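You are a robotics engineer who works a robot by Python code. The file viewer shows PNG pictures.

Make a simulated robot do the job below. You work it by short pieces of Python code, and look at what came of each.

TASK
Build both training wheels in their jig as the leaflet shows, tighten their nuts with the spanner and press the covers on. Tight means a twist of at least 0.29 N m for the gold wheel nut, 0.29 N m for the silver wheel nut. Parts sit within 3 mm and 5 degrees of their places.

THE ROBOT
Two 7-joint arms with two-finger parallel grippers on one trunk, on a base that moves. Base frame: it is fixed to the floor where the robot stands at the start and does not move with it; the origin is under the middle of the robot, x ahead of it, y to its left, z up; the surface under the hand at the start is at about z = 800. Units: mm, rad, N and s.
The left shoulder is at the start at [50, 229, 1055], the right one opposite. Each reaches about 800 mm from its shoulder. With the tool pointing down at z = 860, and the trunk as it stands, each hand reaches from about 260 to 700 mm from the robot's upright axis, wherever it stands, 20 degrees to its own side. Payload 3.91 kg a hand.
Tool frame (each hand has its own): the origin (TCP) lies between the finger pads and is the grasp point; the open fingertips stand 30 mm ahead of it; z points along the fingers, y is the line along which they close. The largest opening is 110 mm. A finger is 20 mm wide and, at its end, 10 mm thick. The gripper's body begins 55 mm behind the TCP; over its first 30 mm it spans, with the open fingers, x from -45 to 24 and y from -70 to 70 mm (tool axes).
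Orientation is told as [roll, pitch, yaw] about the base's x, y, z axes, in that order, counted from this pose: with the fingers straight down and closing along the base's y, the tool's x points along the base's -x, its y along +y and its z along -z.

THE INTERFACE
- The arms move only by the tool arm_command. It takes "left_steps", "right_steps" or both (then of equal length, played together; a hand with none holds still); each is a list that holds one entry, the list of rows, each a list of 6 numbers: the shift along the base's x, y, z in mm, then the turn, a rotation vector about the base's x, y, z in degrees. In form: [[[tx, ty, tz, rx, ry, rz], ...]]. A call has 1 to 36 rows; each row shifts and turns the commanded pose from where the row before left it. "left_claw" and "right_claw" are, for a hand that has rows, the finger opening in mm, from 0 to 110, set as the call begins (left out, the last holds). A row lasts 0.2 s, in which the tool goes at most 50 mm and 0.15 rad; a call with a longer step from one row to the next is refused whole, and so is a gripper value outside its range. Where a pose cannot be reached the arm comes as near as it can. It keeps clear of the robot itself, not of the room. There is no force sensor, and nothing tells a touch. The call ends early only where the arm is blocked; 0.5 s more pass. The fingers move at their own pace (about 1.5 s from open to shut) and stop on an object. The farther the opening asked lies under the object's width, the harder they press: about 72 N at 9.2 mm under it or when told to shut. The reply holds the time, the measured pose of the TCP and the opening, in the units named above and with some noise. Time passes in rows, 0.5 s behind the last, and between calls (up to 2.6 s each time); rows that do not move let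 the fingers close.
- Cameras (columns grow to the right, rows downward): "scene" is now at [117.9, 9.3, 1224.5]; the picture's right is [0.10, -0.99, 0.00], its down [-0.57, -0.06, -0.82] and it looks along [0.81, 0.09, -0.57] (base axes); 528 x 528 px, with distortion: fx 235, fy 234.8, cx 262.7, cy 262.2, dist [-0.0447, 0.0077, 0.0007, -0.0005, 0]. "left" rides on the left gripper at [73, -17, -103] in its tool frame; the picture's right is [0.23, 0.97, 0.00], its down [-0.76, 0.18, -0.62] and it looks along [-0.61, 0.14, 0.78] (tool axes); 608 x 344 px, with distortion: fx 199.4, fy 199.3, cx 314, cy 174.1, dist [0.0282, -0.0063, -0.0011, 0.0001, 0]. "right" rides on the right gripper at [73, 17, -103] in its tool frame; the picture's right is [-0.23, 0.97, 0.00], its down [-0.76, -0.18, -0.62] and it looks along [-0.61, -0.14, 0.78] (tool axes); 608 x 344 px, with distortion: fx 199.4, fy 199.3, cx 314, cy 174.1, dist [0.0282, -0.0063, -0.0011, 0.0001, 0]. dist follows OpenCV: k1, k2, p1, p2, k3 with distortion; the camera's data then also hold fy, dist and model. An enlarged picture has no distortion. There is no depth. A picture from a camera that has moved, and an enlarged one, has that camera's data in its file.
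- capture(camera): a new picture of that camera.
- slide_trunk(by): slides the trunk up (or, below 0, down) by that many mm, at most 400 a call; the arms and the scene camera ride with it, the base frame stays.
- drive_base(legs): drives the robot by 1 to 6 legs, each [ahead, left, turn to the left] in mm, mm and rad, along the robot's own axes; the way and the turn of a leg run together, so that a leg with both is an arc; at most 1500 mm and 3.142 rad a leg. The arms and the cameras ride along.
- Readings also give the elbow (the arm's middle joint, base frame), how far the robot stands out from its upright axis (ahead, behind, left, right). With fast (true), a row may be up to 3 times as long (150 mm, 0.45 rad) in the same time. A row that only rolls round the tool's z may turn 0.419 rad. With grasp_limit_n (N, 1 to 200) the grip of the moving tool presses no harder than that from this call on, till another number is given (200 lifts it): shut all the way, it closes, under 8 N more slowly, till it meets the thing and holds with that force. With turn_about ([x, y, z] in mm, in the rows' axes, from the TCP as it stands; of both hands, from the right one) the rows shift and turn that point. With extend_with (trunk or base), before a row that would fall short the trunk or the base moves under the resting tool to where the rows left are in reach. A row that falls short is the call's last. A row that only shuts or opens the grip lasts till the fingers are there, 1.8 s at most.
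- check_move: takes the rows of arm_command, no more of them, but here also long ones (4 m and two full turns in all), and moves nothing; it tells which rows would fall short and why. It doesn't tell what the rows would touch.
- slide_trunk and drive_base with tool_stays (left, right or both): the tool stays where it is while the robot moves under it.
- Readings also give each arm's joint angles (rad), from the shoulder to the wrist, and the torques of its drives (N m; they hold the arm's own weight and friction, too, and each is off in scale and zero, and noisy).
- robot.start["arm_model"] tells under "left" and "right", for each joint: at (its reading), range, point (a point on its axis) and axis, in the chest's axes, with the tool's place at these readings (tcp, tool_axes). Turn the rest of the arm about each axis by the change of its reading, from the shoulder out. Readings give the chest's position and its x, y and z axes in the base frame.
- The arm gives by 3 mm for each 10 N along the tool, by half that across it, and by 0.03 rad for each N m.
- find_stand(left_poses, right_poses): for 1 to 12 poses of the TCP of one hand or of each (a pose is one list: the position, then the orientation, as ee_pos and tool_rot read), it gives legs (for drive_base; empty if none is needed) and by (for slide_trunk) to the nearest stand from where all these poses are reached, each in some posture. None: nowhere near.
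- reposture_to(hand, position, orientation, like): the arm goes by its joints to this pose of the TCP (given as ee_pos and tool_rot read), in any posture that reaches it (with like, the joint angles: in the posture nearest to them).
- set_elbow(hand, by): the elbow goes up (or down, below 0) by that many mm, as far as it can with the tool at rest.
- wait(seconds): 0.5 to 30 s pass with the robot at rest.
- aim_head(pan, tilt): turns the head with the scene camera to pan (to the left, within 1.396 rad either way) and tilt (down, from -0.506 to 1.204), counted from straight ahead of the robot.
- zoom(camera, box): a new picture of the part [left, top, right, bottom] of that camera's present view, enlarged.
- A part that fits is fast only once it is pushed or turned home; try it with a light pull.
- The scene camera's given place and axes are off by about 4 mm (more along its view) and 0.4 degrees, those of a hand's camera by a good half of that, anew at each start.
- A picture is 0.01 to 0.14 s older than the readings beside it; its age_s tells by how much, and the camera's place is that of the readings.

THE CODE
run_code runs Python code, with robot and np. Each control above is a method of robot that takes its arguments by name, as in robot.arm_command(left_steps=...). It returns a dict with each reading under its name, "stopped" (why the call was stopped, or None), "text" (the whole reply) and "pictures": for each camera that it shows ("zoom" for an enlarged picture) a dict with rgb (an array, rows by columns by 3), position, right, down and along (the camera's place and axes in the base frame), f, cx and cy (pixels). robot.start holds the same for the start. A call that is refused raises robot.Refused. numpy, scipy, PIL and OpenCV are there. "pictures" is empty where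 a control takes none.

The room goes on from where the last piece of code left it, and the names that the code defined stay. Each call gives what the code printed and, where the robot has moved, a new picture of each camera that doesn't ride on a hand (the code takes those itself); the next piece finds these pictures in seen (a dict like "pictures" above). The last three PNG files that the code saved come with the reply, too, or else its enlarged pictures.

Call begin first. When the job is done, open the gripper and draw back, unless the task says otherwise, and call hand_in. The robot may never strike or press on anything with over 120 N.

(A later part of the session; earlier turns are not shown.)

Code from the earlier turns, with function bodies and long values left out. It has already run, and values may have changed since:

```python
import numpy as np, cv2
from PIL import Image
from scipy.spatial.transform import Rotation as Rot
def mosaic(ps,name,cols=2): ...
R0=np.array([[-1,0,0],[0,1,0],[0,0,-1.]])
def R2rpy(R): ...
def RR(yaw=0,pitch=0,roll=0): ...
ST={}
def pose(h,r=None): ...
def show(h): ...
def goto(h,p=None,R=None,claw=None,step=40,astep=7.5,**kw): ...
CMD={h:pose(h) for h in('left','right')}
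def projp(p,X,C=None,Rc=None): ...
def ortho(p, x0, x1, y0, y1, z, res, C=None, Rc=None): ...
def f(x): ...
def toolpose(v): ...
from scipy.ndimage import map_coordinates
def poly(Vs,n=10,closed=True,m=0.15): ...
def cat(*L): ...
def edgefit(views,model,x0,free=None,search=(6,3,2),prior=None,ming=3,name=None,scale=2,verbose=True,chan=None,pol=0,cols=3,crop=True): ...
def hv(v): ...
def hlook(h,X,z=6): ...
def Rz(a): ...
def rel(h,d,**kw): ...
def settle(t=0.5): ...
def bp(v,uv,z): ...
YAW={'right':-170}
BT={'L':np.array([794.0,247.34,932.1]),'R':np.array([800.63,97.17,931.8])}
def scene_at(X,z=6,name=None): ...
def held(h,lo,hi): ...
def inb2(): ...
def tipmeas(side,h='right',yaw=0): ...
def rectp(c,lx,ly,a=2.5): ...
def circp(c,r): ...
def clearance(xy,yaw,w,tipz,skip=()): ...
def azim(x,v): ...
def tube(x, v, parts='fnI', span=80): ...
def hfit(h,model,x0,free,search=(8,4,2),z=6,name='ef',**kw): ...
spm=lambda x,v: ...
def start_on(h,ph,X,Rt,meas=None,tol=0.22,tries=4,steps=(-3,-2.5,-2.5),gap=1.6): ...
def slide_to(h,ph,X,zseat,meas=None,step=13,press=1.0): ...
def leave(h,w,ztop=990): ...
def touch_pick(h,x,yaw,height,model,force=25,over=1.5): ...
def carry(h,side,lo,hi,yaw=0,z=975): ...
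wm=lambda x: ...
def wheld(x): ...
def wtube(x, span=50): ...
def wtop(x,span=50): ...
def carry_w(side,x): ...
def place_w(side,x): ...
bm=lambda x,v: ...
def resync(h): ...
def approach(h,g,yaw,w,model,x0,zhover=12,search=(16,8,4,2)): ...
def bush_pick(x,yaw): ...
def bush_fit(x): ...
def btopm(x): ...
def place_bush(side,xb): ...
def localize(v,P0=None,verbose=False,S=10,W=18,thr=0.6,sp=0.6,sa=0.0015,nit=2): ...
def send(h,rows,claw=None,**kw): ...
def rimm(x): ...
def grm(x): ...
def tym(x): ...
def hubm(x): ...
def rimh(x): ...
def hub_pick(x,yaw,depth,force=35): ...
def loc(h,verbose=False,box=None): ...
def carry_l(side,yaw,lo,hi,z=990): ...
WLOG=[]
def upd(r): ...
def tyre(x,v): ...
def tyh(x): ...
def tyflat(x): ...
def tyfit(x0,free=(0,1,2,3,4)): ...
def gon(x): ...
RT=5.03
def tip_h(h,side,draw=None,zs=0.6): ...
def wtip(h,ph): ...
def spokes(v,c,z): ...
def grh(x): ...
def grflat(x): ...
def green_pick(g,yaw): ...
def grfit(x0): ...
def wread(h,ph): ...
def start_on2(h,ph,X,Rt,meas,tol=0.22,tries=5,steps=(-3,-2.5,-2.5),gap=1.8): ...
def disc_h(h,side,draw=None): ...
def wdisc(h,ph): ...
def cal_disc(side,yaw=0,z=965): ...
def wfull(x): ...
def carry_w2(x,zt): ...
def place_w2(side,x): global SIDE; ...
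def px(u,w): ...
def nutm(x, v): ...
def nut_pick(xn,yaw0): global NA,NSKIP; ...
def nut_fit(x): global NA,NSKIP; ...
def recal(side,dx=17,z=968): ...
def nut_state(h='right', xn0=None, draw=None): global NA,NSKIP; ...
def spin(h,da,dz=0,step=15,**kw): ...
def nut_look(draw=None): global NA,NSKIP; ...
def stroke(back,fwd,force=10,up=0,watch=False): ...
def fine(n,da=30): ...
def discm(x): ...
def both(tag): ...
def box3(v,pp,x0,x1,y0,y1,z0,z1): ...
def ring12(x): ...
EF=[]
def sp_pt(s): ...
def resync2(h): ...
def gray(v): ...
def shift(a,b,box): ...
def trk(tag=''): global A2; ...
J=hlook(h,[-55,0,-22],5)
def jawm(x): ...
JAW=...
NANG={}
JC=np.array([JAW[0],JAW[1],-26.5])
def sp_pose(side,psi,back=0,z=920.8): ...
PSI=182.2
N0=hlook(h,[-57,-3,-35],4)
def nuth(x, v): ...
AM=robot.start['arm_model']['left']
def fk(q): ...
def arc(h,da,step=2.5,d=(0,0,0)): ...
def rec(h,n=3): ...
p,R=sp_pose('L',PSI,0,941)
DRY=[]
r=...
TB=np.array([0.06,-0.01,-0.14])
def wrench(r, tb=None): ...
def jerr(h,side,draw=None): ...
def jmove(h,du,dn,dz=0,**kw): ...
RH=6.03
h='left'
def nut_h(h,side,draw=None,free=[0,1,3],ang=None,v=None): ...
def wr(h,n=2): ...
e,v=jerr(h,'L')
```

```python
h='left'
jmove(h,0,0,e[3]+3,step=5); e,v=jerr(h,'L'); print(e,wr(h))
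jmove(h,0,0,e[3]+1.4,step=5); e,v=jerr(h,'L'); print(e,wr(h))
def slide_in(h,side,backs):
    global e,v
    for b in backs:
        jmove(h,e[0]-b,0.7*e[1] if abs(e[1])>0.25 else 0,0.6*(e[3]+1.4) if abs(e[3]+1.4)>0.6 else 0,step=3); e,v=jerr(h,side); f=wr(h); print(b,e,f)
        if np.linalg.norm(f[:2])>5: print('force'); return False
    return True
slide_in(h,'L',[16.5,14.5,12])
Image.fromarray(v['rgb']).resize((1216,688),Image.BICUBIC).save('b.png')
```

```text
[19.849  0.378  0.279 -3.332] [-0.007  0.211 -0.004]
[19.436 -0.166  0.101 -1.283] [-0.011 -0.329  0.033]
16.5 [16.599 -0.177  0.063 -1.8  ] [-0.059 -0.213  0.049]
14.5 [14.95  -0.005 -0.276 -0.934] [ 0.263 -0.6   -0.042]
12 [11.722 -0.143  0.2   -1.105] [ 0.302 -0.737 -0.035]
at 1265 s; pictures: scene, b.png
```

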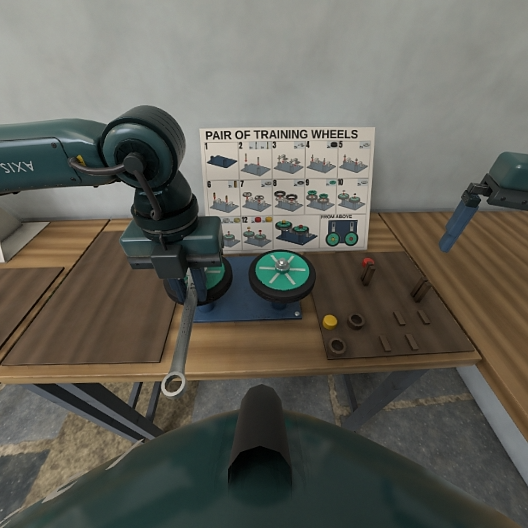

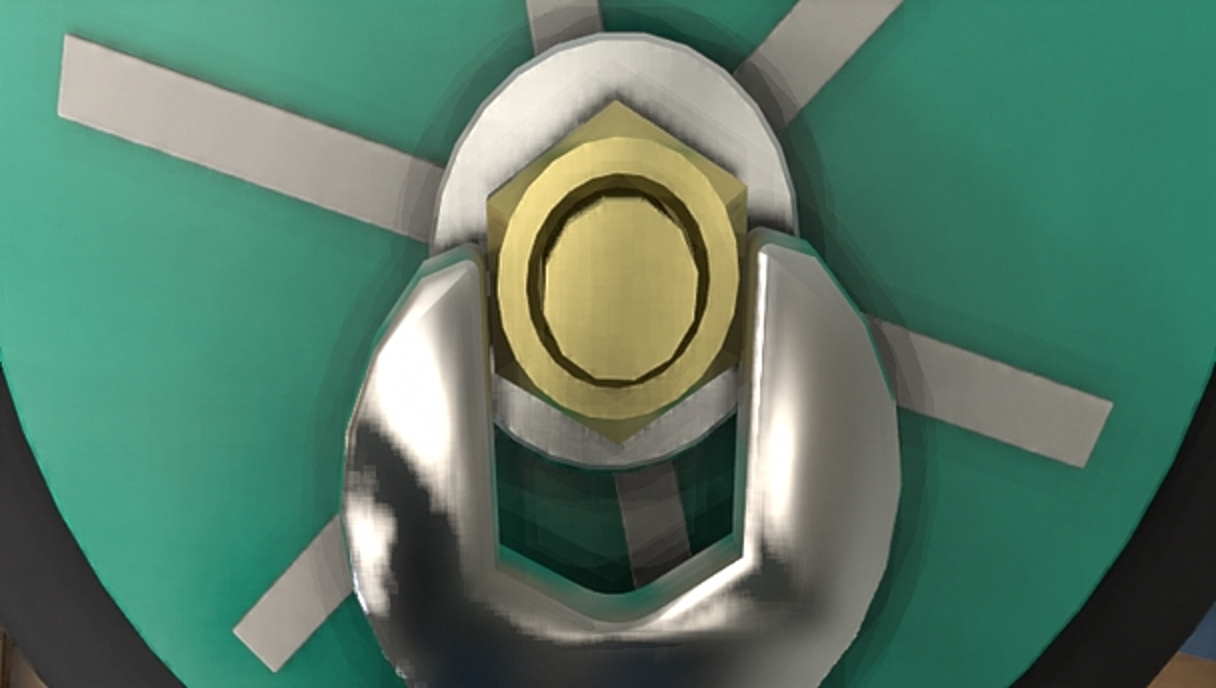

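```python
h='left'
ok=slide_in(h,'L',[8,4,1.5])
LOG={'L':[],'R':[]}
def tstep(h,side,da,n=2,g=0.08):
    global f,e,v
    Rw=RR(YAW[h])@R0; d=-g*Rw@np.r_[f[:2],0] if np.linalg.norm(f[:2])>1.0 else np.zeros(3)
    d*=min(1,0.8/(np.linalg.norm(d)+1e-9))
    arc(h,da,d=d); r=rec(h,n); f=wrench(r); held(h,17,20)
    p,R=pose(h); a0=JAW[3]+1.5
    x,x0,v=nut_h(h,side,ang=a0); NANG[side]=x[3]+YAW[h]
    j=edgefit([hv(v)],jawm,JAW,free=[0,1,3],search=(4,2),verbose=False)
    LOG[side].append((YAW[h],*f,x[3]))
    print(round(YAW[h],1),'F',f[:2].round(1),'T',round(f[2],2),'t7',round(r['tau'][6]-TB[2],2),'nut',(x[:2]-JC[:2]).round(1),round(x[3]-JAW[3],1),'off',(x[:2]-x0[:2]).round(1),'jaw',(j-JAW)[[0,1,3]].round(1),'z',round(x0[2]-8-JC[2],1),'dr',r['dr'].round(1),r['w'])
f=wr(h)
if ok:
    for da in (-3,-3,-4,-5,-5):
        tstep(h,'L',da)
        if abs(f[2])>0.4: break
Image.fromarray(v['rgb']).resize((1216,688),Image.BICUBIC).save('b.png')
```

```text
8 [ 7.127 -0.198  0.94  -1.397] [ 0.567 -0.339 -0.004]
4 [ 6.051  0.18   0.032 -0.926] [ 0.288 -0.143 -0.068]
1.5 [ 2.199 -0.796 -6.088 -1.363] [-2.818 -0.725 -0.026]
179.6 F [-4.8 -1.1] T -0.18 t7 -0.14 nut [-1.5  0.2] 1.7 off [0.9 0.5] jaw [ 0.3  0.3 -0.8] z -0.7 dr [-0.3 -0.3  0.3] 18.3
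176.6 F [-5.3 -1. ] T -0.16 t7 -0.12 nut [-1.5  0.2] 1.7 off [0.5 0.8] jaw [ 0.4  0.3 -0.6] z -0.7 dr [-0.3 -0.5  0.2] 18.3
172.6 F [-4.8 -0.7] T -0.19 t7 -0.17 nut [-1.6 -0.5] -11.0 off [0.8 0.3] jaw [ 0.5  0.3 -0.7] z -1.3 dr [-0.5 -0.2  0.5] 18.3
167.6 F [-3.9 -1.9] T -0.15 t7 -0.06 nut [-1.7 -0.6] -2.8 off [-0.2  0.3] jaw [ 0.5  0.4 -0.5] z 0.2 dr [-0.3 -0.2  0.4] 18.3
162.6 F [-2.6  0.1] T -0.11 t7 -0.12 nut [-1.6 -0.5] -12.6 off [0.4 0. ] jaw [ 0.5  0.4 -0.5] z -0.8 dr [-0.4 -0.3  0.6] 18.3
at 1275 s; pictures: scene, b.png
```

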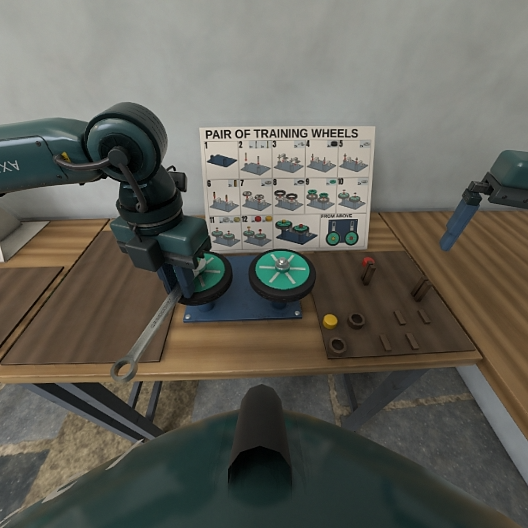

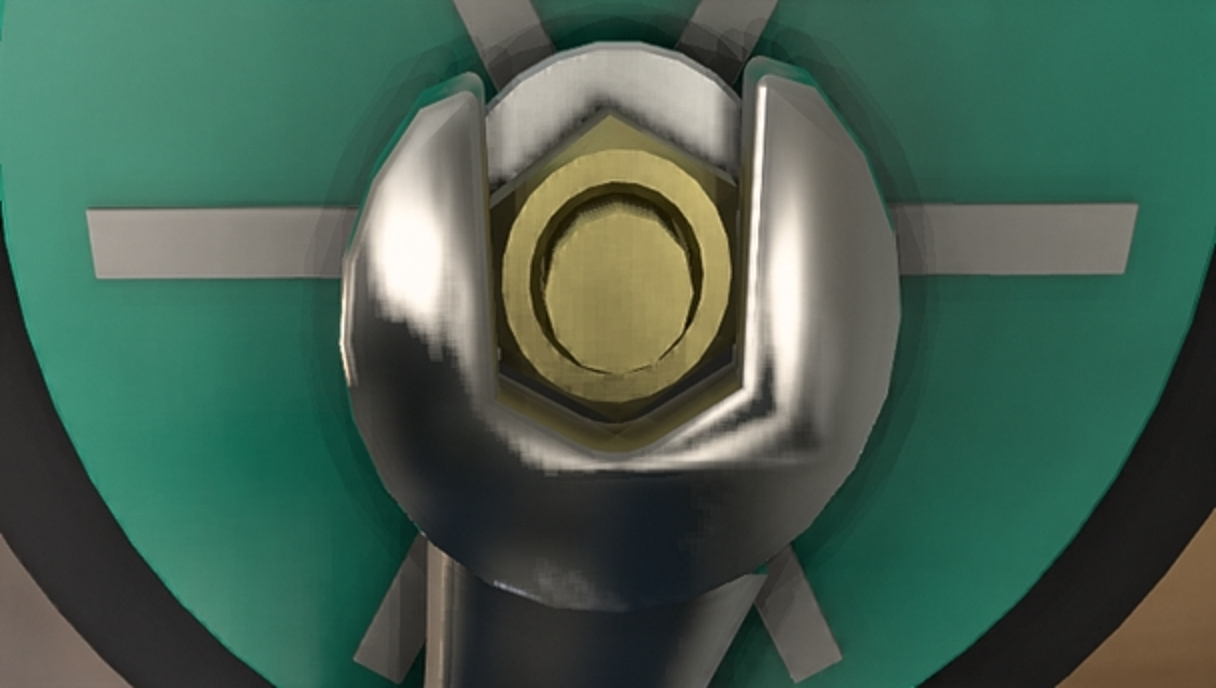

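```python
h='left'
def tstep(h,side,da,n=2,g=0.1):
    global f,v
    Rw=RR(YAW[h])@R0; d=-g*Rw@np.r_[f[:2],0] if np.linalg.norm(f[:2])>1.0 else np.zeros(3)
    d*=min(1,0.8/(np.linalg.norm(d)+1e-9))
    arc(h,da,d=d); r=rec(h,n); f=wrench(r); held(h,17,20)
    LOG[side].append((YAW[h],*f))
    print(round(YAW[h],1),'F',f[:2].round(1),'T',round(f[2],2),'t7',round(r['tau'][6]-TB[2],2),'dp',r['dp'].round(1),'dr',r['dr'].round(1),'z',round(pose(h)[0][2]-26.5,1),r['w'])
for i in range(8):
    tstep(h,'L',-8)
    if abs(f[2])>0.4 or np.linalg.norm(f[:2])>10: break
v=hlook(h,[-50,-3,-20],4)
Image.fromarray(v['rgb']).resize((1216,688),Image.BICUBIC).save('b.png')
```

```text
154.6 F [-1.8 -1.3] T -0.15 t7 -0.08 dp [ 0.7 -1.5 -0.1] dr [-0.3 -0.2  0.6] z 921.0 18.3
146.6 F [-1.1  0.5] T -0.19 t7 -0.22 dp [ 0.6 -1.4 -0.4] dr [-0.2 -0.4  0.5] z 920.7 18.3
138.6 F [-0.7  0.8] T -0.22 t7 -0.26 dp [ 0.7 -0.7  0. ] dr [-0.2 -0.6  0.4] z 921.1 18.3
130.6 F [-0.7 -0.9] T -0.22 t7 -0.18 dp [ 0.8 -1.3 -0.8] dr [-0.3 -0.3  0.5] z 920.3 18.3
122.6 F [-2.  -0.9] T -0.23 t7 -0.18 dp [ 1.6 -0.3  0. ] dr [-0.1 -0.3  0.5] z 921.1 18.3
114.6 F [-0.1  0.3] T -0.17 t7 -0.18 dp [ 1.7 -1.3 -0.3] dr [-0.2 -0.2  0.5] z 920.8 18.3
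106.6 F [-2.2  1. ] T -0.24 t7 -0.3 dp [ 1.6 -1.9 -1.3] dr [-0.2 -0.2  0.4] z 919.8 18.3
98.6 F [-1.2  1.6] T -0.27 t7 -0.36 dp [ 0.9 -0.6  0.8] dr [-0.3 -0.1  0.2] z 921.9 18.3
at 1288 s; pictures: scene, b.png
```

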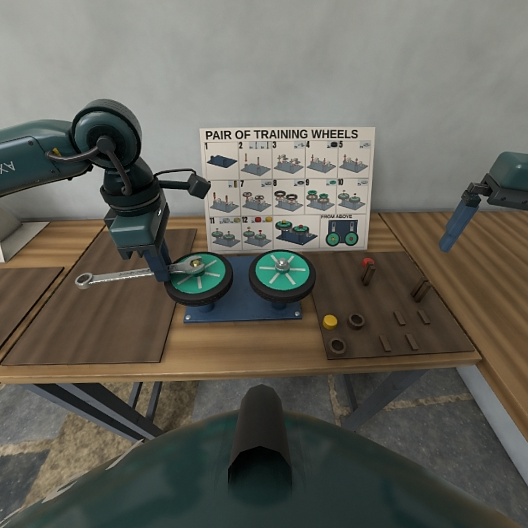

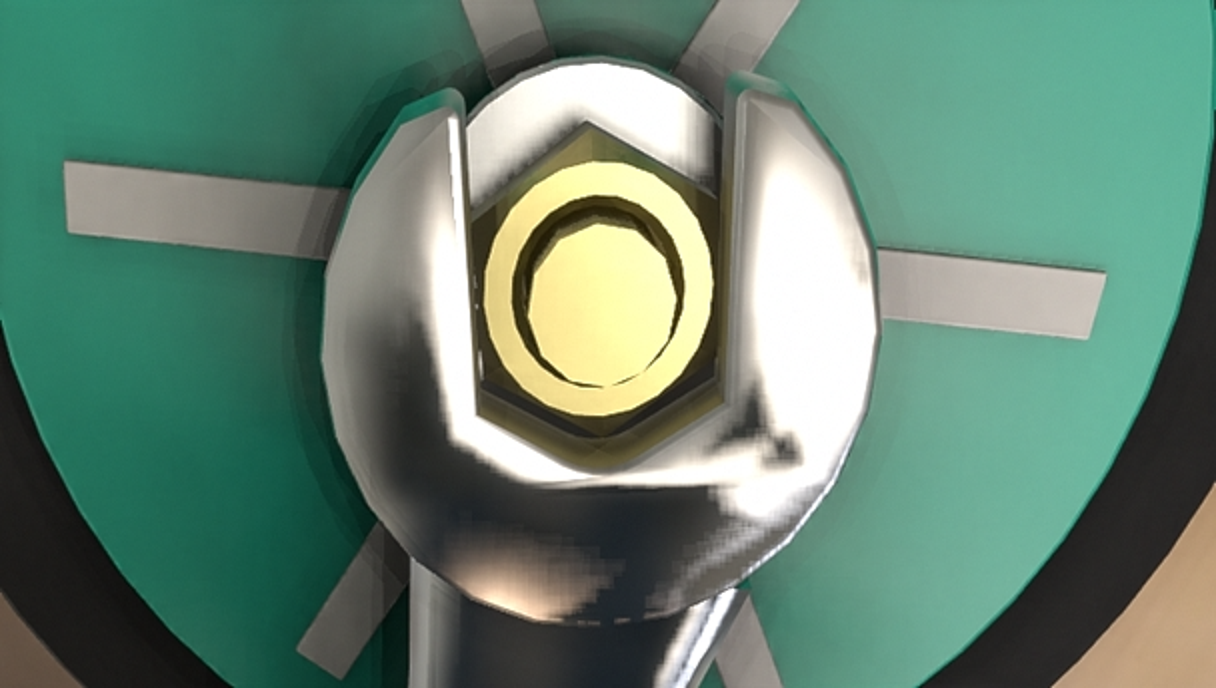

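```python
h='left'
for i in range(12):
    tstep(h,'L',-8)
    if abs(f[2])>0.5 or np.linalg.norm(f[:2])>10: break
v=hlook(h,[-50,-3,-20],4)
Image.fromarray(v['rgb']).resize((1216,688),Image.BICUBIC).save('b.png')
L=np.array(LOG['L'])[-len(LOG['L'])+5:] if False else np.array([l[:4] for l in LOG['L']])
print(np.polyfit(L[:,0],L[:,3],1))
```

```text
90.6 F [-1.5  1.8] T -0.23 t7 -0.32 dp [ 0.7 -0.2  0. ] dr [-0.2 -0.3  0.3] z 921.1 18.3
82.6 F [-0.1  1. ] T -0.34 t7 -0.4 dp [ 1.9 -0.8 -0.9] dr [-0.2 -0.2  0.2] z 920.2 18.3
74.6 F [-2.2  0.5] T -0.33 t7 -0.36 dp [ 1.3  0.5 -1.5] dr [-0.4 -0.1  0.2] z 919.6 18.3
66.6 F [-0.1  1.9] T -0.44 t7 -0.54 dp [ 1.5  0.2 -0.5] dr [-0.5 -0.3 -0.1] z 920.6 18.6
58.6 F [-2.   0.5] T -0.51 t7 -0.54 dp [ 0.8  0.7 -0.8] dr [-0.1 -0.   0.1] z 920.3 18.7
[ 0.002 -0.516]
at 1296 s; pictures: scene, b.png
```

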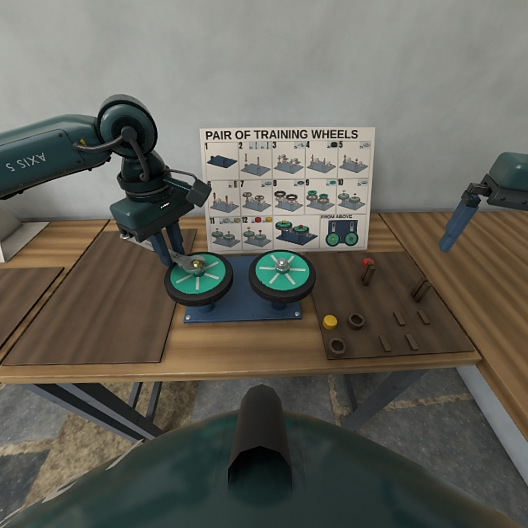

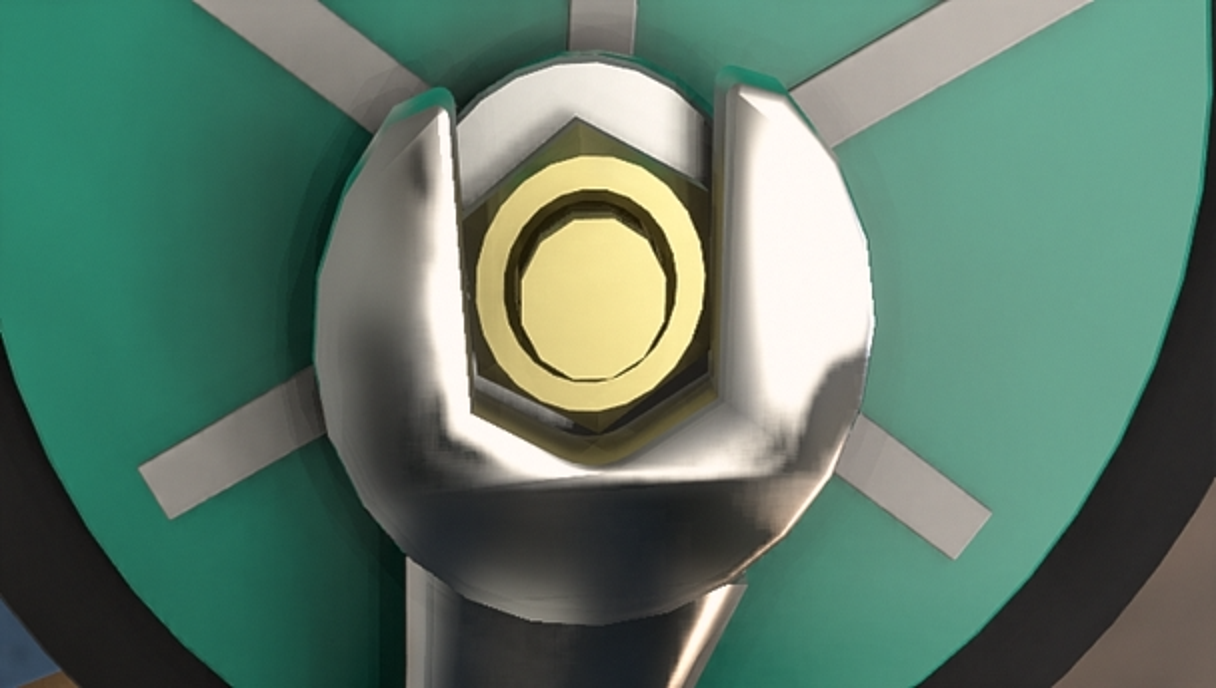

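```python
h='left'
r=rec(h,8); print(YAW[h],wrench(r),r['tau'][4:],r['dr'],r['q'][6],r['w']); vL1=hlook(h,[-50,-3,-20],4)
for da in (-2,1,1,1,1):
    arc(h,da); r=rec(h,5); print(round(YAW[h],1),wrench(r),r['tau'][4:],r['dr'],r['q'][6],r['w'])
f=wrench(r)
v=hlook(h,[-50,-3,-20],4)
mosaic([vL1,v],'b',2)
```

```text
58.57866533212572 [-1.992  1.24  -0.199] [ 0.593 -0.022 -0.41 ] [-0.229 -0.115 -0.023] -0.99 18.7
56.6 [-3.238  0.927 -0.316] [ 0.798 -0.202 -0.514] [-0.171 -0.401  0.144] -1.023 18.7
57.6 [-2.171  1.32  -0.02 ] [ 0.608 -0.02  -0.236] [-0.173 -0.229 -0.341] -1.011 18.7
58.6 [-1.773  0.751 -0.049] [ 0.472 -0.084 -0.234] [-0.344 -0.114 -0.195] -0.993 18.7
59.6 [-2.198  1.19  -0.009] [ 0.594 -0.066 -0.218] [-0.172 -0.057 -0.335] -0.976 18.7
60.6 [-1.911  0.795  0.021] [ 0.488 -0.108 -0.166] [-0.287 -0.171 -0.189] -0.956 18.7
at 1312 s; pictures: scene, b.png
```

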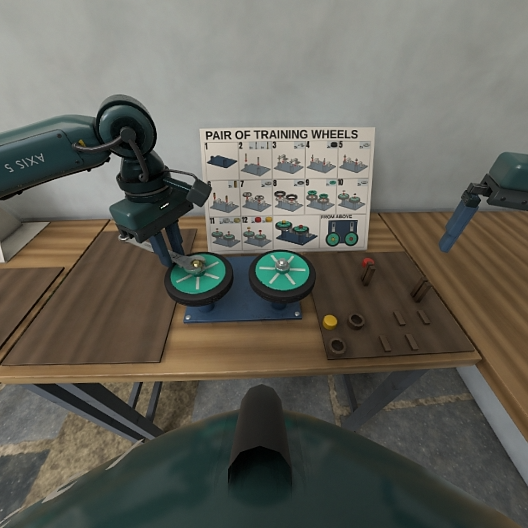

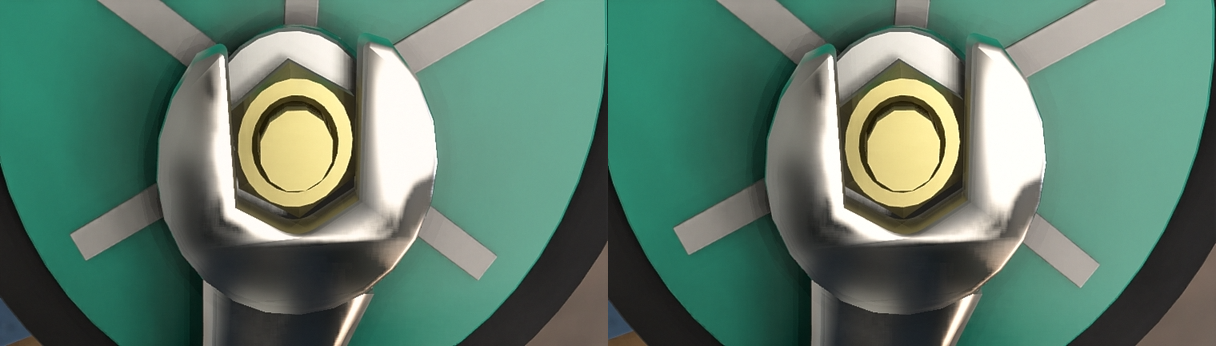

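```python
h='left'
def series(h,da,n=3):
    global f
    Rw=RR(YAW[h])@R0; d=-0.1*Rw@np.r_[f[:2],0] if np.linalg.norm(f[:2])>1.0 else np.zeros(3); d*=min(1,0.8/(np.linalg.norm(d)+1e-9))
    arc(h,da,d=d); F=[wrench(rec(h,1))]; r0=rec(h,1)
    for i in range(n-1): settle(); F.append(wrench(rec(h,1)))
    F=np.array(F); f=F.mean(0); held(h,17,20)
    print(round(YAW[h],1),'T',F[:,2].round(2),'F',f[:2].round(1),'t7',round(r0['tau'][6]-TB[2],2),'dr',r0['dr'].round(2),'z',round(pose(h)[0][2]-26.5,1),r0['w']); return F[0,2]
rel(h,[0,0,0.7])
for da in (-4,-2.5,-2.5,-2.5):
    T=series(h,da,4)
    if abs(T)>0.7: break
v=hlook(h,[-50,-3,-20],4)
mosaic([vL1,v],'b',2)
```

```text
56.6 T [-0.4  -0.27 -0.19 -0.2 ] F [-1.7 -0.5] t7 -0.39 dr [-0.11 -0.23  0.09] z 921.5 18.7
54.1 T [-0.68 -0.33 -0.23 -0.15] F [-1.7  1.2] t7 -0.65 dr [-0.11 -0.46  0.81] z 922.2 18.7
51.6 T [-0.68 -0.41 -0.23 -0.19] F [0.5 0.4] t7 -0.64 dr [-0.17 -0.29  0.56] z 922.2 18.7
49.1 T [-0.79 -0.36 -0.25 -0.24] F [-2.8 -0.1] t7 -0.75 dr [ 0.12 -0.11  0.83] z 921.7 18.7
at 1321 s; pictures: scene, b.png
```

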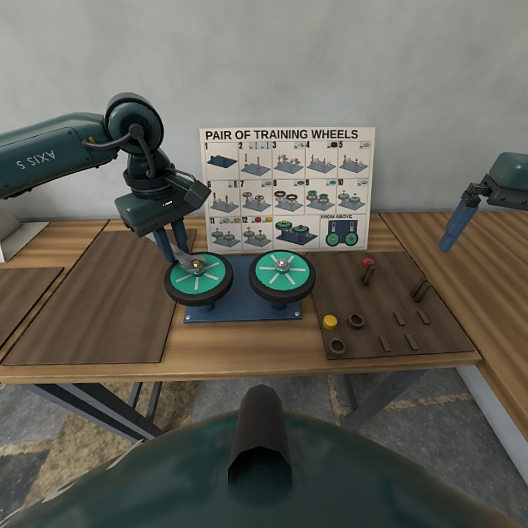

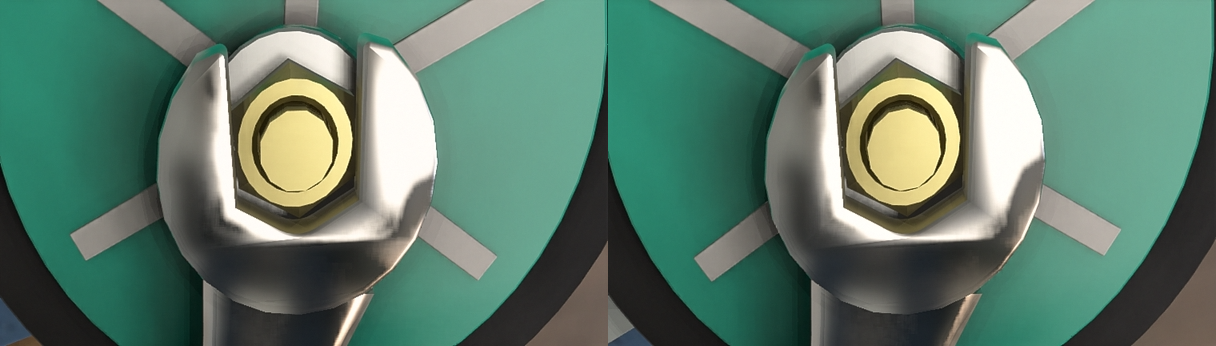

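```python
h='left'
r=rec(h,4); print(wrench(r),r['tau'][4:],r['dr'],r['q'][6])
settle(8); r=rec(h,4); print(wrench(r),r['tau'][4:],r['dr'],r['q'][6])
arc(h,2.5); r=rec(h,3); f=wrench(r); print(f,r['tau'][4:],r['dr'],r['q'][6])
v=hlook(h,[-50,-3,-20],4); EF.clear()
print(edgefit([hv(v)],jawm,JAW,free=[0,1,3],search=(8,4,2),name='a',crop=False))
```

```text
[-2.884  0.25  -0.209] [ 0.672 -0.205 -0.37 ] [-0.172 -0.287  0.023] -1.164
[-2.704  0.865 -0.185] [ 0.69  -0.07  -0.377] [-0.172 -0.287  0.023] -1.164
[-2.379  1.075 -0.013] [ 0.62  -0.023 -0.217] [-0.287 -0.171 -0.471] -1.129
fit [-52.669  -3.234 -19.3   197.673  17.905] n 44 med px 0.69 inl 0.75
[-52.669  -3.234 -19.3   197.673  17.905]
at 1333 s; pictures: scene, a.png
```

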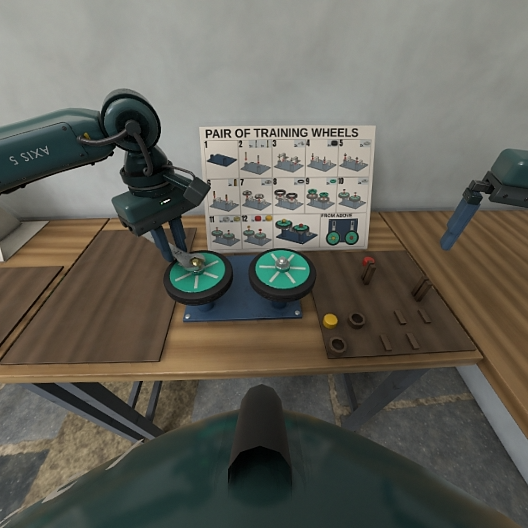

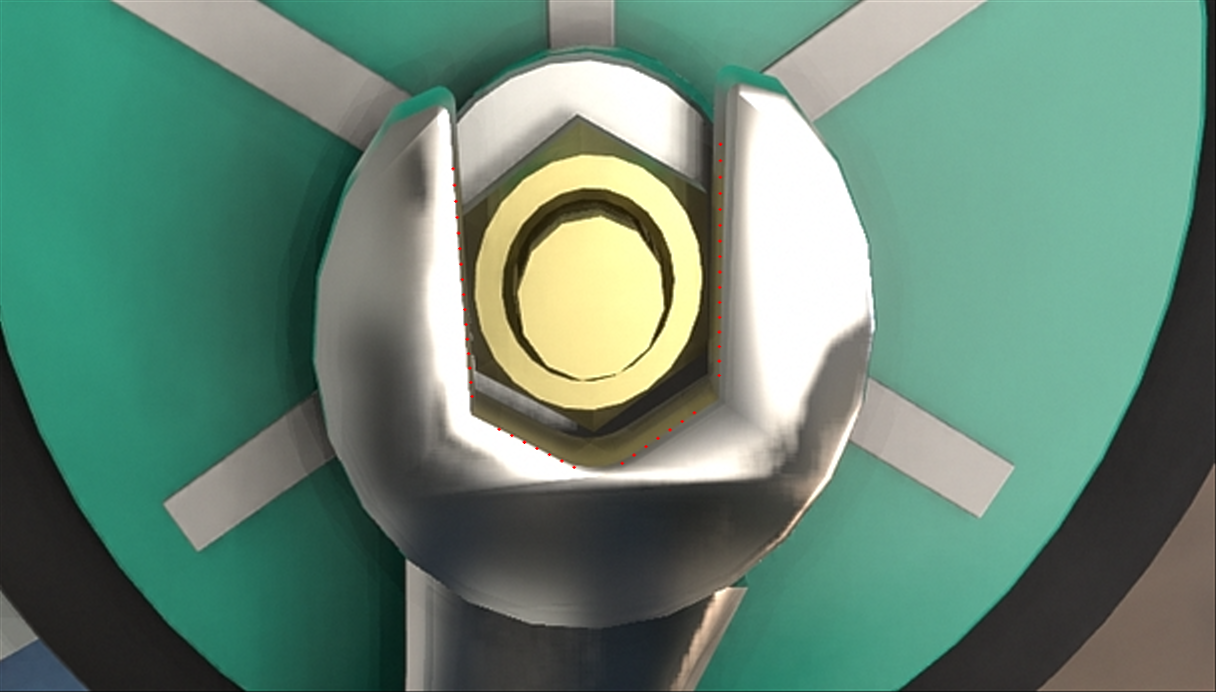

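```python
vL2=v
def topv(v,side,z,r=14,res=0.05):
    # rectified about the nut's hole, world axes
    x,x0,_=nut_h('left',side,v=v,ang=JAW[3]+2,free=[0,1]); p,R=toolpose(v); c=p+R@R0@x[:3]
    return ortho(v,c[0]-r,c[0]+r,c[1]-r,c[1]+r,z,res,*v['P'])[0],c
ims=[]
for vv in (N0,vL1,vL2):
    im,c=topv(vv,'L',931,12,0.06); ims.append(im); p,R=toolpose(vv); print(c,np.degrees(R2rpy(R)))
for vv in (N0,vL1,vL2):
    im,c=topv(vv,'L',909,50,0.25); ims.append(im)
mosaic(ims,'a',3)
print(RT)
```

```text
[793.471 247.277 927.972] [   0.06     0.022 -177.56 ]
[792.947 245.271 927.967] [-0.184 -0.109 58.642]
[792.63  246.442 927.961] [-0.219 -0.269 51.219]
5.03
at 1333 s; pictures: a.png
```

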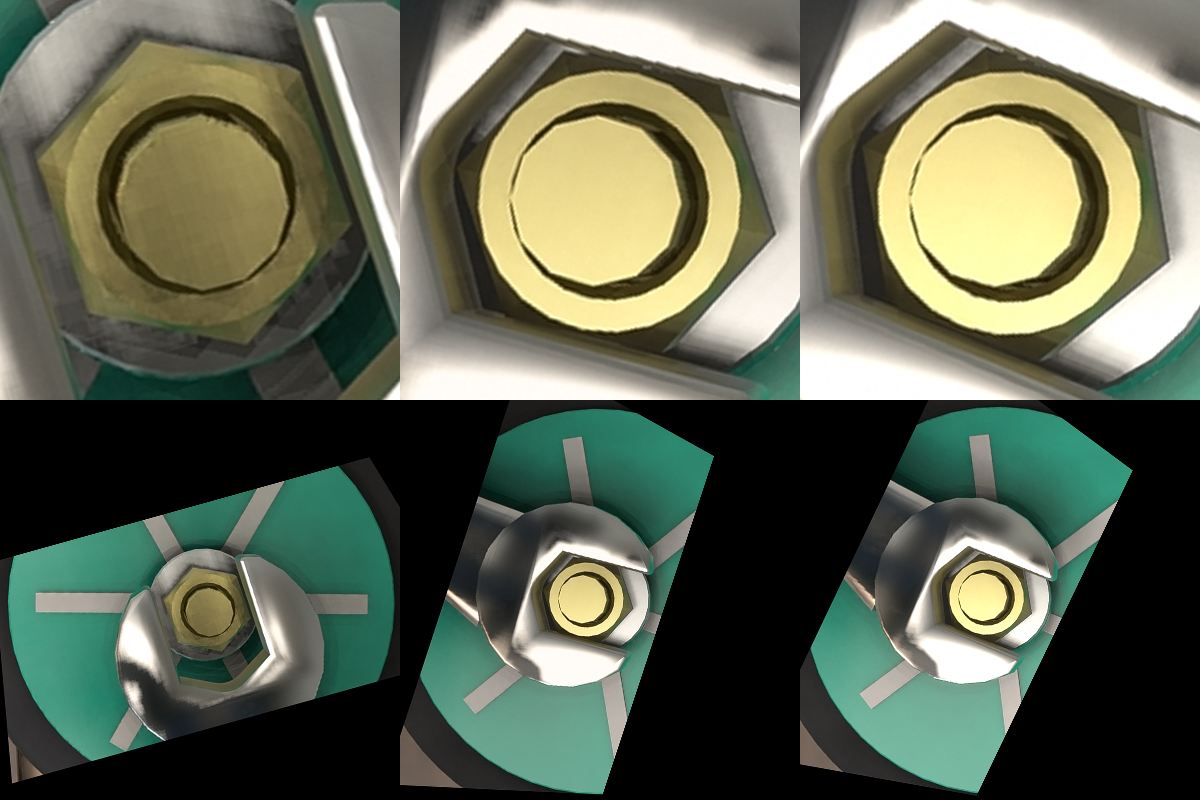

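```python
h='left'
PSI_L_END=49.1
arc(h,1.0); f=wr(h); print(f)
for b in (2,3,5,6,6):
    Rw=RR(YAW[h])@R0; a=np.radians(JAW[3]); n=np.array([-np.sin(a),np.cos(a)]); fn=f[:2]@n
    jmove(h,-b,np.clip(-0.1*fn,-0.5,0.5),step=3); f=wr(h); print(b,f,ST['left_gripper_width'])
    if np.linalg.norm(f[:2])>8: raise SystemExit
rel(h,[0,0,22],step=8)
EF.clear(); v=hlook(h,[-55,0,-22],5)
JAW0=JAW.copy(); JAW=edgefit([hv(v)],jawm,JAW,free=[0,1,3,4],search=(10,5,3,2),name='a',crop=False,scale=1); JC=np.array([JAW[0],JAW[1],-26.5])
NANG['L']=PSI_L_END+196.8+2
jmove(h,18,0,step=8); x,x0,vL3=nut_h(h,'L','a'); NANG['L']=x[3]+YAW[h]; print(x,x0,NANG['L'])
```

```text
[-1.973  0.521  0.033]
2 [-0.519  1.202  0.03 ] 18.7
3 [ 1.182 -1.101  0.008] 18.7
5 [ 0.649 -0.695  0.026] 18.7
6 [ 0.307 -0.653 -0.   ] 18.7
6 [ 0.285 -0.07  -0.044] 18.7
fit [-52.799  -3.231 -19.3   196.683  18.227] n 44 med px 0.2 inl 1.0
fit [-57.679  -3.997 -42.579 196.368  17.      6.03 ] n 84 med px 0.09 inl 0.92
[-57.679  -3.997 -42.579 196.368  17.      6.03 ] [-57.096  -4.861 -42.579] 248.946230791586
at 1343 s; pictures: scene, a.png
```

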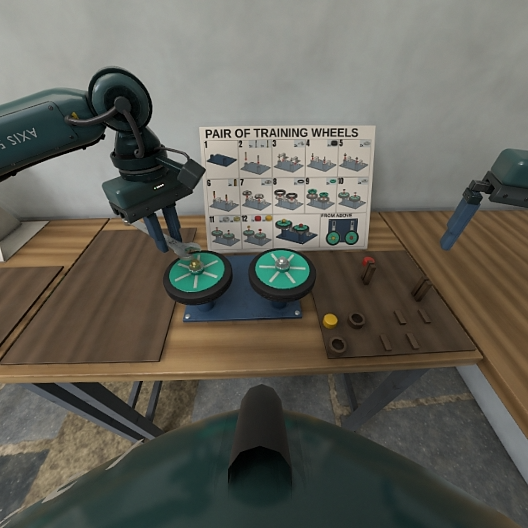

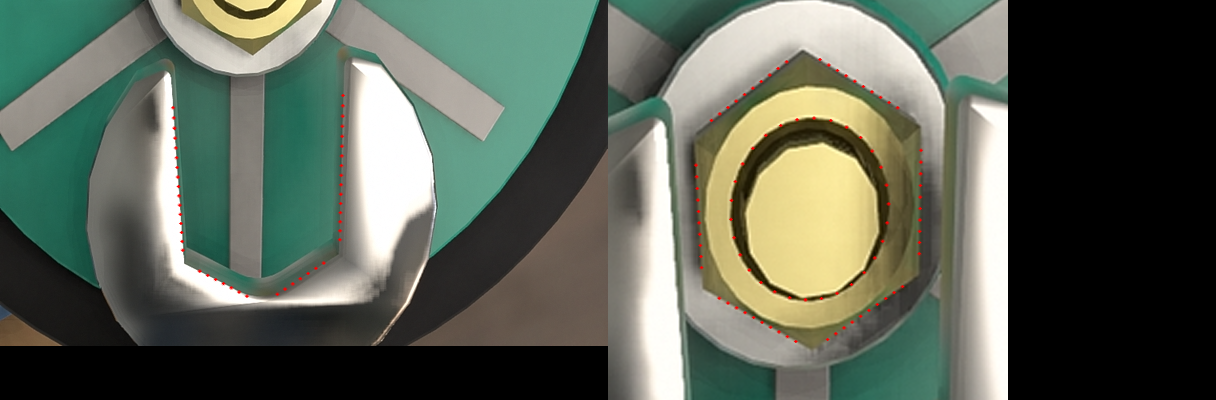

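```python
h='left'
PSI=202.9
arc(h,PSI-YAW[h],step=6); held(h,17,20)
resync(h)
p,R=sp_pose('R',PSI,3,942); goto(h,p,R,step=15); YAW[h]=PSI; held(h,17,20); settle(); show(h)
EF.clear(); e,v=jerr(h,'R','a'); print(e)
vR0=v
s1=scene_at(BT['L']-[0,0,15],6,'b')
for da in (-2.5,-2.5,-2.5):
    arc(h,da); r0=rec(h,1); r=rec(h,4); print(r0['tau'][4:],r0['dr'],'|',r['tau'][4:],r['dr'])
arc(h,7.5); r0=rec(h,1); r=rec(h,4); print(r0['tau'][4:],r0['dr'],'|',r['tau'][4:],r['dr'])
```

```text
resync [-1.023  0.817  0.7  ] [0.16 0.07 0.17]
left [751.6  73.1 968.1] [  -0.172    0.    -156.933] w 19.0 q [ 1.93  0.1  -1.62  1.66 -1.22  1.54  1.94] t 1352.0
fit [-53.875  -3.845 -39.955 136.178  17.      6.03 ] n 89 med px 0.24 inl 0.84
[  1.206   0.279  -0.505 -21.455]
[-0.05 -0.07 -0.18] [-0.115  0.057  0.375] | [ 0.085 -0.028 -0.147] [-0.115  0.057  0.49 ]
[ 0.13  0.   -0.24] [-0.4   -0.288  0.525] | [ 0.122  0.005 -0.183] [-0.4   -0.288  0.525]
[ 0.16  0.01 -0.2 ] [-0.4   -0.231  0.447] | [ 0.14   0.015 -0.153] [-0.399 -0.346  0.561]
[ 0.15  0.09 -0.13] [-0.458 -0.001  0.281] | [ 0.152  0.02  -0.165] [-0.458 -0.001  0.167]
at 1361 s; pictures: scene, a.png, b.png
```

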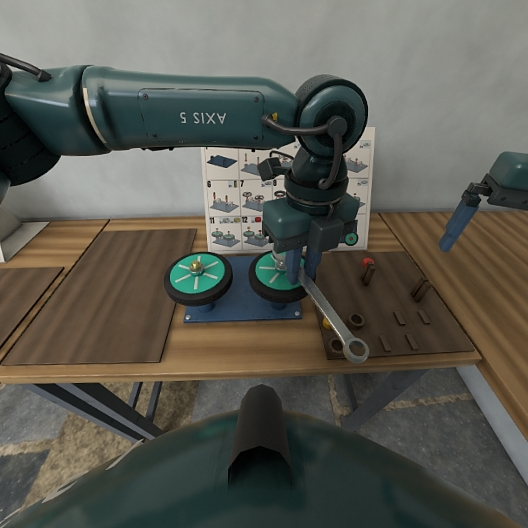

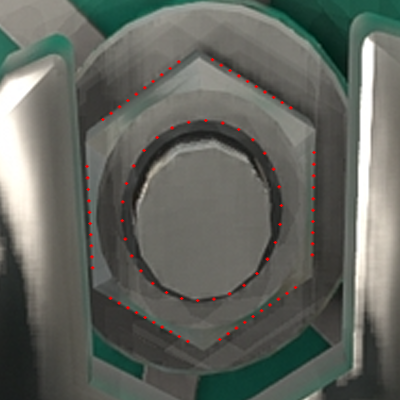

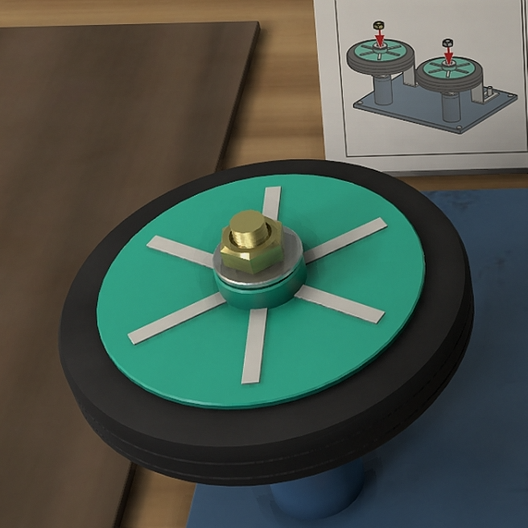

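```python
h='left'
print(WLOG[-26:])
jmove(h,-19,0,step=8)
EF.clear(); v=hlook(h,[-55,0,-22],5)
j=edgefit([hv(v)],jawm,JAW,free=[0,1,3,4],search=(14,8,4,2),name='a',crop=False,scale=1); print(JAW)
s1=scene_at(pose(h)[0]+[-30,-15,-20],4,'b')
```

```text
[(1338.6, 18.7, 110.0), (1339.1, 18.7, 110.0), (1340.0, 18.7, 110.0), (1340.5, 18.7, 110.0), (1341.5, 18.7, 110.0), (1342.6, 19.0, 110.0), (1348.5, 19.0, 110.0), (1349.0, 19.0, 110.0), (1351.5, 19.0, 110.0), (1352.0, 19.0, 110.0), (1352.6, 19.0, 110.0), (1353.1, 19.0, 110.0), (1353.6, 19.0, 110.0), (1354.1, 19.0, 110.0), (1354.6, 19.0, 110.0), (1355.1, 19.0, 110.0), (1355.6, 19.0, 110.0), (1356.1, 19.0, 110.0), (1356.6, 19.0, 110.0), (1357.1, 19.0, 110.0), (1357.6, 19.0, 110.0), (1358.1, 19.0, 110.0), (1359.2, 19.0, 110.0), (1359.7, 19.0, 110.0), (1360.2, 19.0, 110.0), (1360.7, 19.0, 110.0)]
fit [-52.545  -2.79  -19.3   196.23   17.757] n 46 med px 0.23 inl 0.89
[-52.799  -3.231 -19.3   196.683  18.227]
at 1362 s; pictures: scene, a.png, b.png
```

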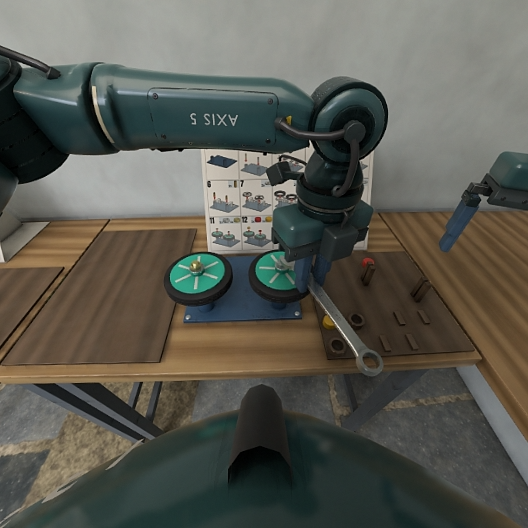

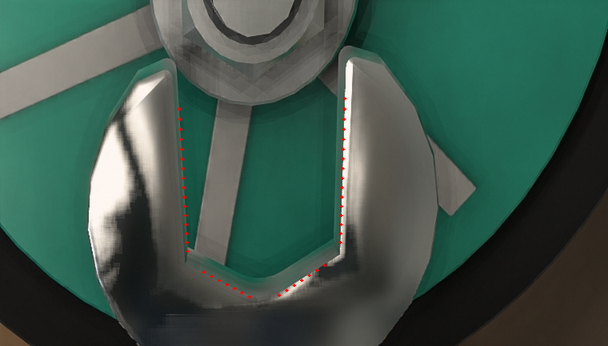

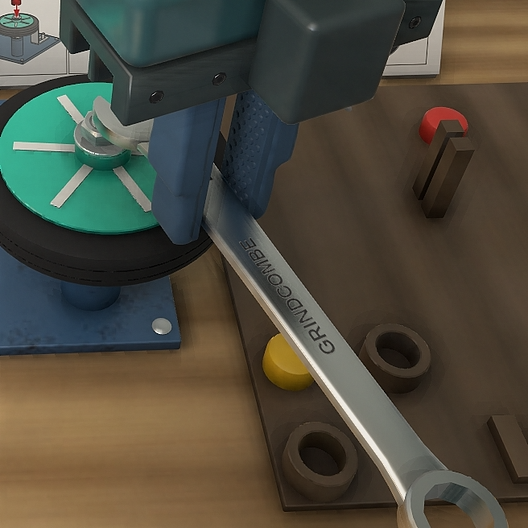

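```python
h='left'
w=hv(J)
OL=[(352,119),(287,151),(229,247),(193,345),(185,447),(203,545),(240,630)]; OR=[(706,99),(771,123),(835,212),(869,308),(877,413),(860,515),(823,607)]
PL=np.array([bp(w,np.array(p)/2,-21.0) for p in OL]); PR=np.array([bp(w,np.array(p)/2,-21.0) for p in OR])
c0=np.array([JAW0[0],JAW0[1],-21.0])
PO,TO=cat(poly(PL,5,False,0.2),poly(PR,5,False,0.2))
def outm(x):
    Q=Rz(x[3]); return (PO-c0)@Q.T+c0+x[:3],TO@Q.T
EF.clear()
oJ=edgefit([w],outm,[0,0,0,0],search=(3,2),name='a',crop=False,scale=1)
oN=edgefit([hv(v)],outm,[0,0,0,0],search=(10,6,3,2),name='a',crop=False,scale=1,cols=2)
print(oN-oJ)
for vv in (N0,vL1,vL2,vL3,vR0): print(edgefit([hv(vv)],outm,[0,0,0,0],search=(8,5,3,2),verbose=False)-oJ)
```

```text
fit [ 0.195 -0.186 -0.726  2.616] n 55 med px 0.4 inl 0.8
fit [ 0.287 -0.377  1.612 -0.008] n 58 med px 0.32 inl 0.84
[ 0.092 -0.191  2.339 -2.624]
[-0.019  0.251 -0.408 -0.067]
[-0.128 -0.489  2.166 -6.878]
[-0.146 -0.492  2.232 -5.09 ]
[-0.218 -0.307  2.105 -6.655]
[ 0.091 -0.32   2.514 -1.308]
at 1362 s; pictures: a.png
```

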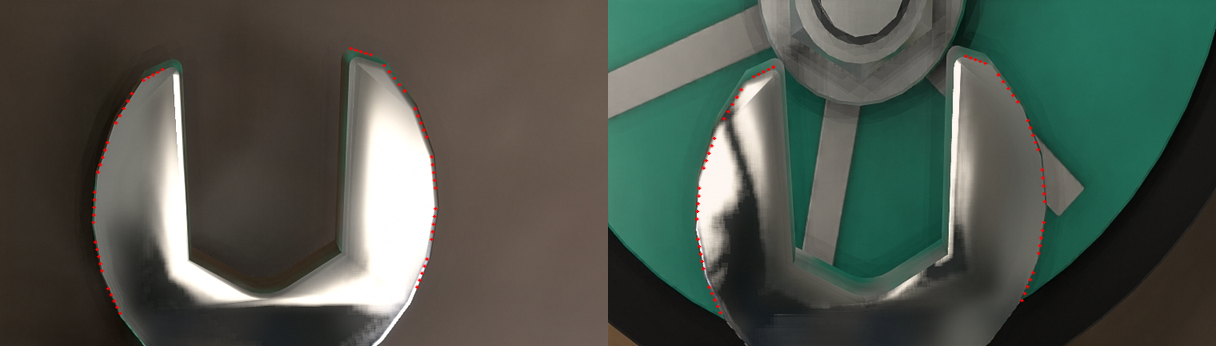

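```python
h='left'
EF.clear()
JAW=edgefit([hv(v)],jawm,[-52.95,-3.1,-17.1,196.5,17.9],free=[0,1,3],search=(4,2)); 
JAW=np.array([-53.0,-3.15,-17.1,196.5,17.9]); JC=np.array([JAW[0],JAW[1],-24.3])
PIT=-2.4
c,Rc=CMD[h]; R=RR(YAW[h],PIT); goto(h,c+Rc@R0@JC-R@R0@JC,R,step=3)
def jerr(h,side,draw=None):
    x,x0,v=nut_h(h,side,draw); p,R=toolpose(v); d=R@R0@(x[:3]-[0,0,4]-JC-[0,0,4]); yaw=np.degrees(R2rpy(R))[2]
    a=np.radians(JAW[3]+yaw); u=np.array([np.cos(a),np.sin(a),0]); n=np.array([-u[1],u[0],0])
    return np.array([d@u,d@n,(x[3]-JAW[3]+30)%60-30,920-(p+R@R0@JC)[2]]),v
r=rec(h,6); TB=r['tau'][4:].copy(); print(TB)
e,v=jerr(h,'R','a'); print(e)
arc(h,e[2]); jmove(h,e[0]-20.5,e[1],e[3]+8,step=5); e,v=jerr(h,'R','a'); print(e)
jmove(h,e[0]-20.5,e[1],e[3]+3,step=5); e,v=jerr(h,'R','a'); print(e,wr(h))
Image.fromarray(v['rgb']).resize((1216,688),Image.BICUBIC).save('b.png')
```

```text
fit [-53.196  -3.303 -17.1   196.477  17.9  ] n 46 med px 0.23 inl 0.93
[ 0.217 -0.032 -0.143]
fit [-72.791  -8.789 -39.525 135.434  17.      6.03 ] n 87 med px 0.24 inl 0.91
[ 19.767   0.16   -1.066 -23.908]
fit [-73.121  -8.596 -23.019 136.282  17.      6.03 ] n 87 med px 0.29 inl 0.95
[20.551 -0.352 -0.218 -7.569]
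fit [-72.886  -8.582 -18.796 136.511  17.      6.03 ] n 86 med px 0.29 inl 0.98
[20.488 -0.384  0.011 -3.352] [-0.175  0.13   0.051]
at 1367 s; pictures: scene, a.png, b.png
```

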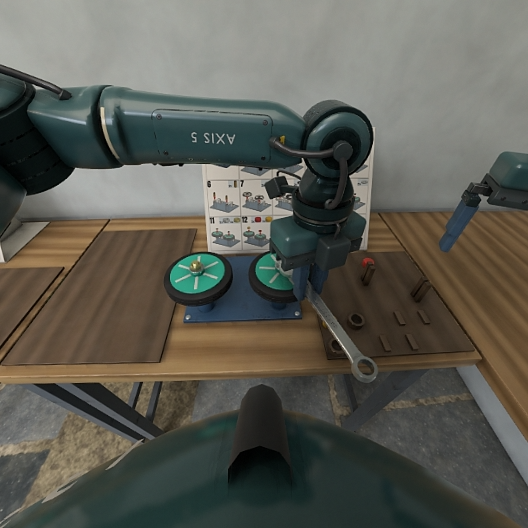

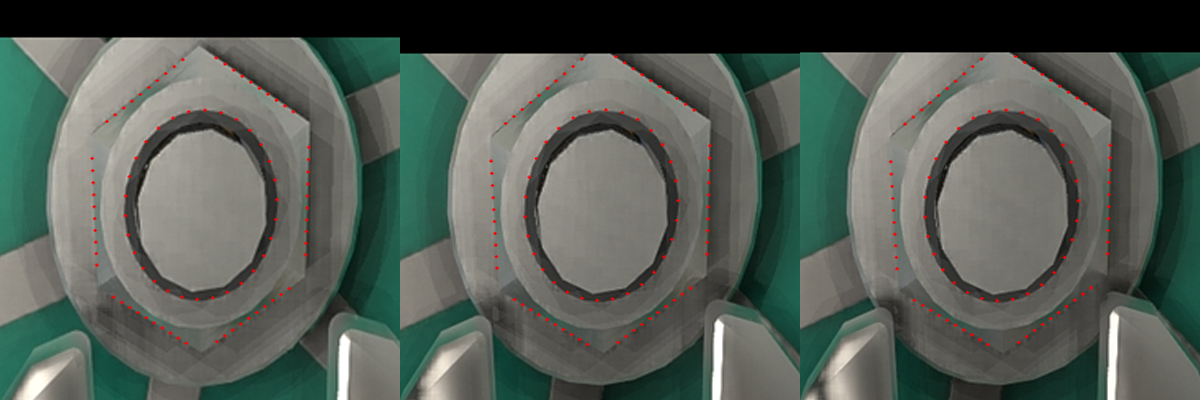

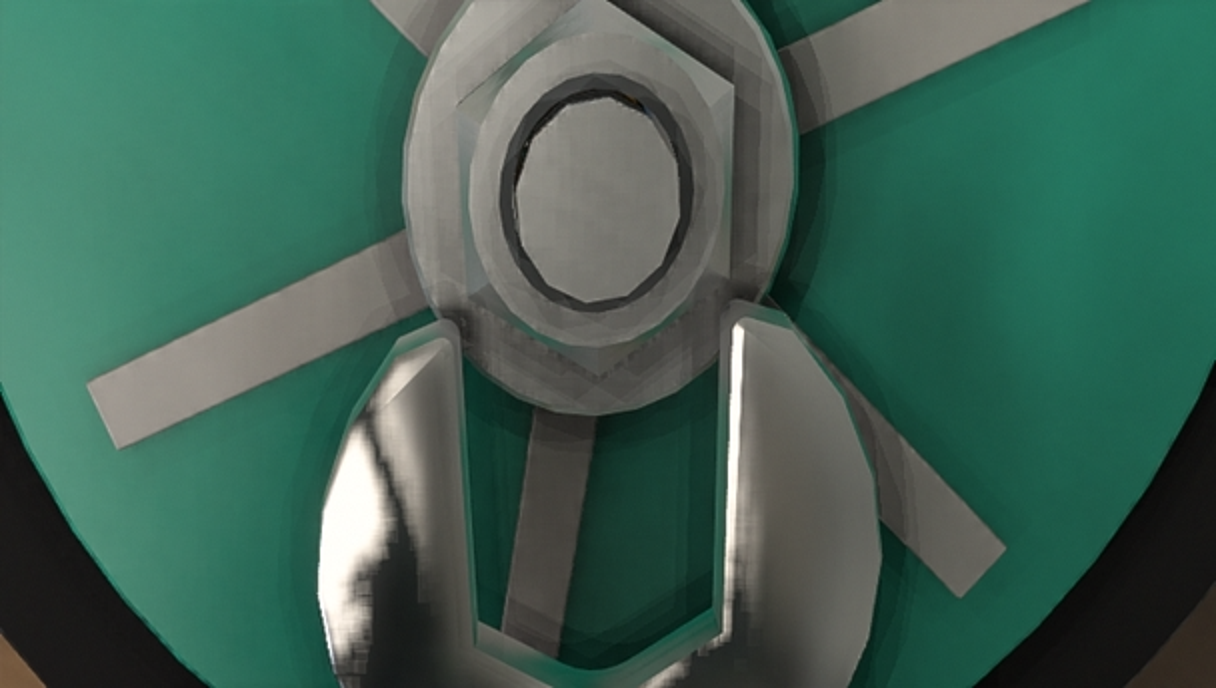

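```python
h='left'
TB0=np.array([0.06,-0.01,-0.15]); _w0=wrench
TB=TB0.copy()
r=rec(h,8); F0=_w0(r,TB0); F0[2]=0; print(_w0(r,TB0),r['tau'][4:])
def wrench(r,tb=None): return _w0(r,TB0)-F0
jmove(h,e[0]-20,e[1]*0.7,e[3]+1.5,step=5); e,v=jerr(h,'R'); print(e,wr(h))
ok=slide_in(h,'R',[16.5,14.5,11.5,7,3.2])
Image.fromarray(v['rgb']).resize((1216,688),Image.BICUBIC).save('b.png')
```

```text
[ 0.669 -0.134  0.003] [ 0.201 -0.038 -0.138]
[19.623  0.184 -0.01  -1.195] [-0.276  0.228  0.019]
16.5 [19.637  0.278  0.242 -1.745] [-5.796  0.555 -0.037]
force
at 1373 s; pictures: scene, b.png
```

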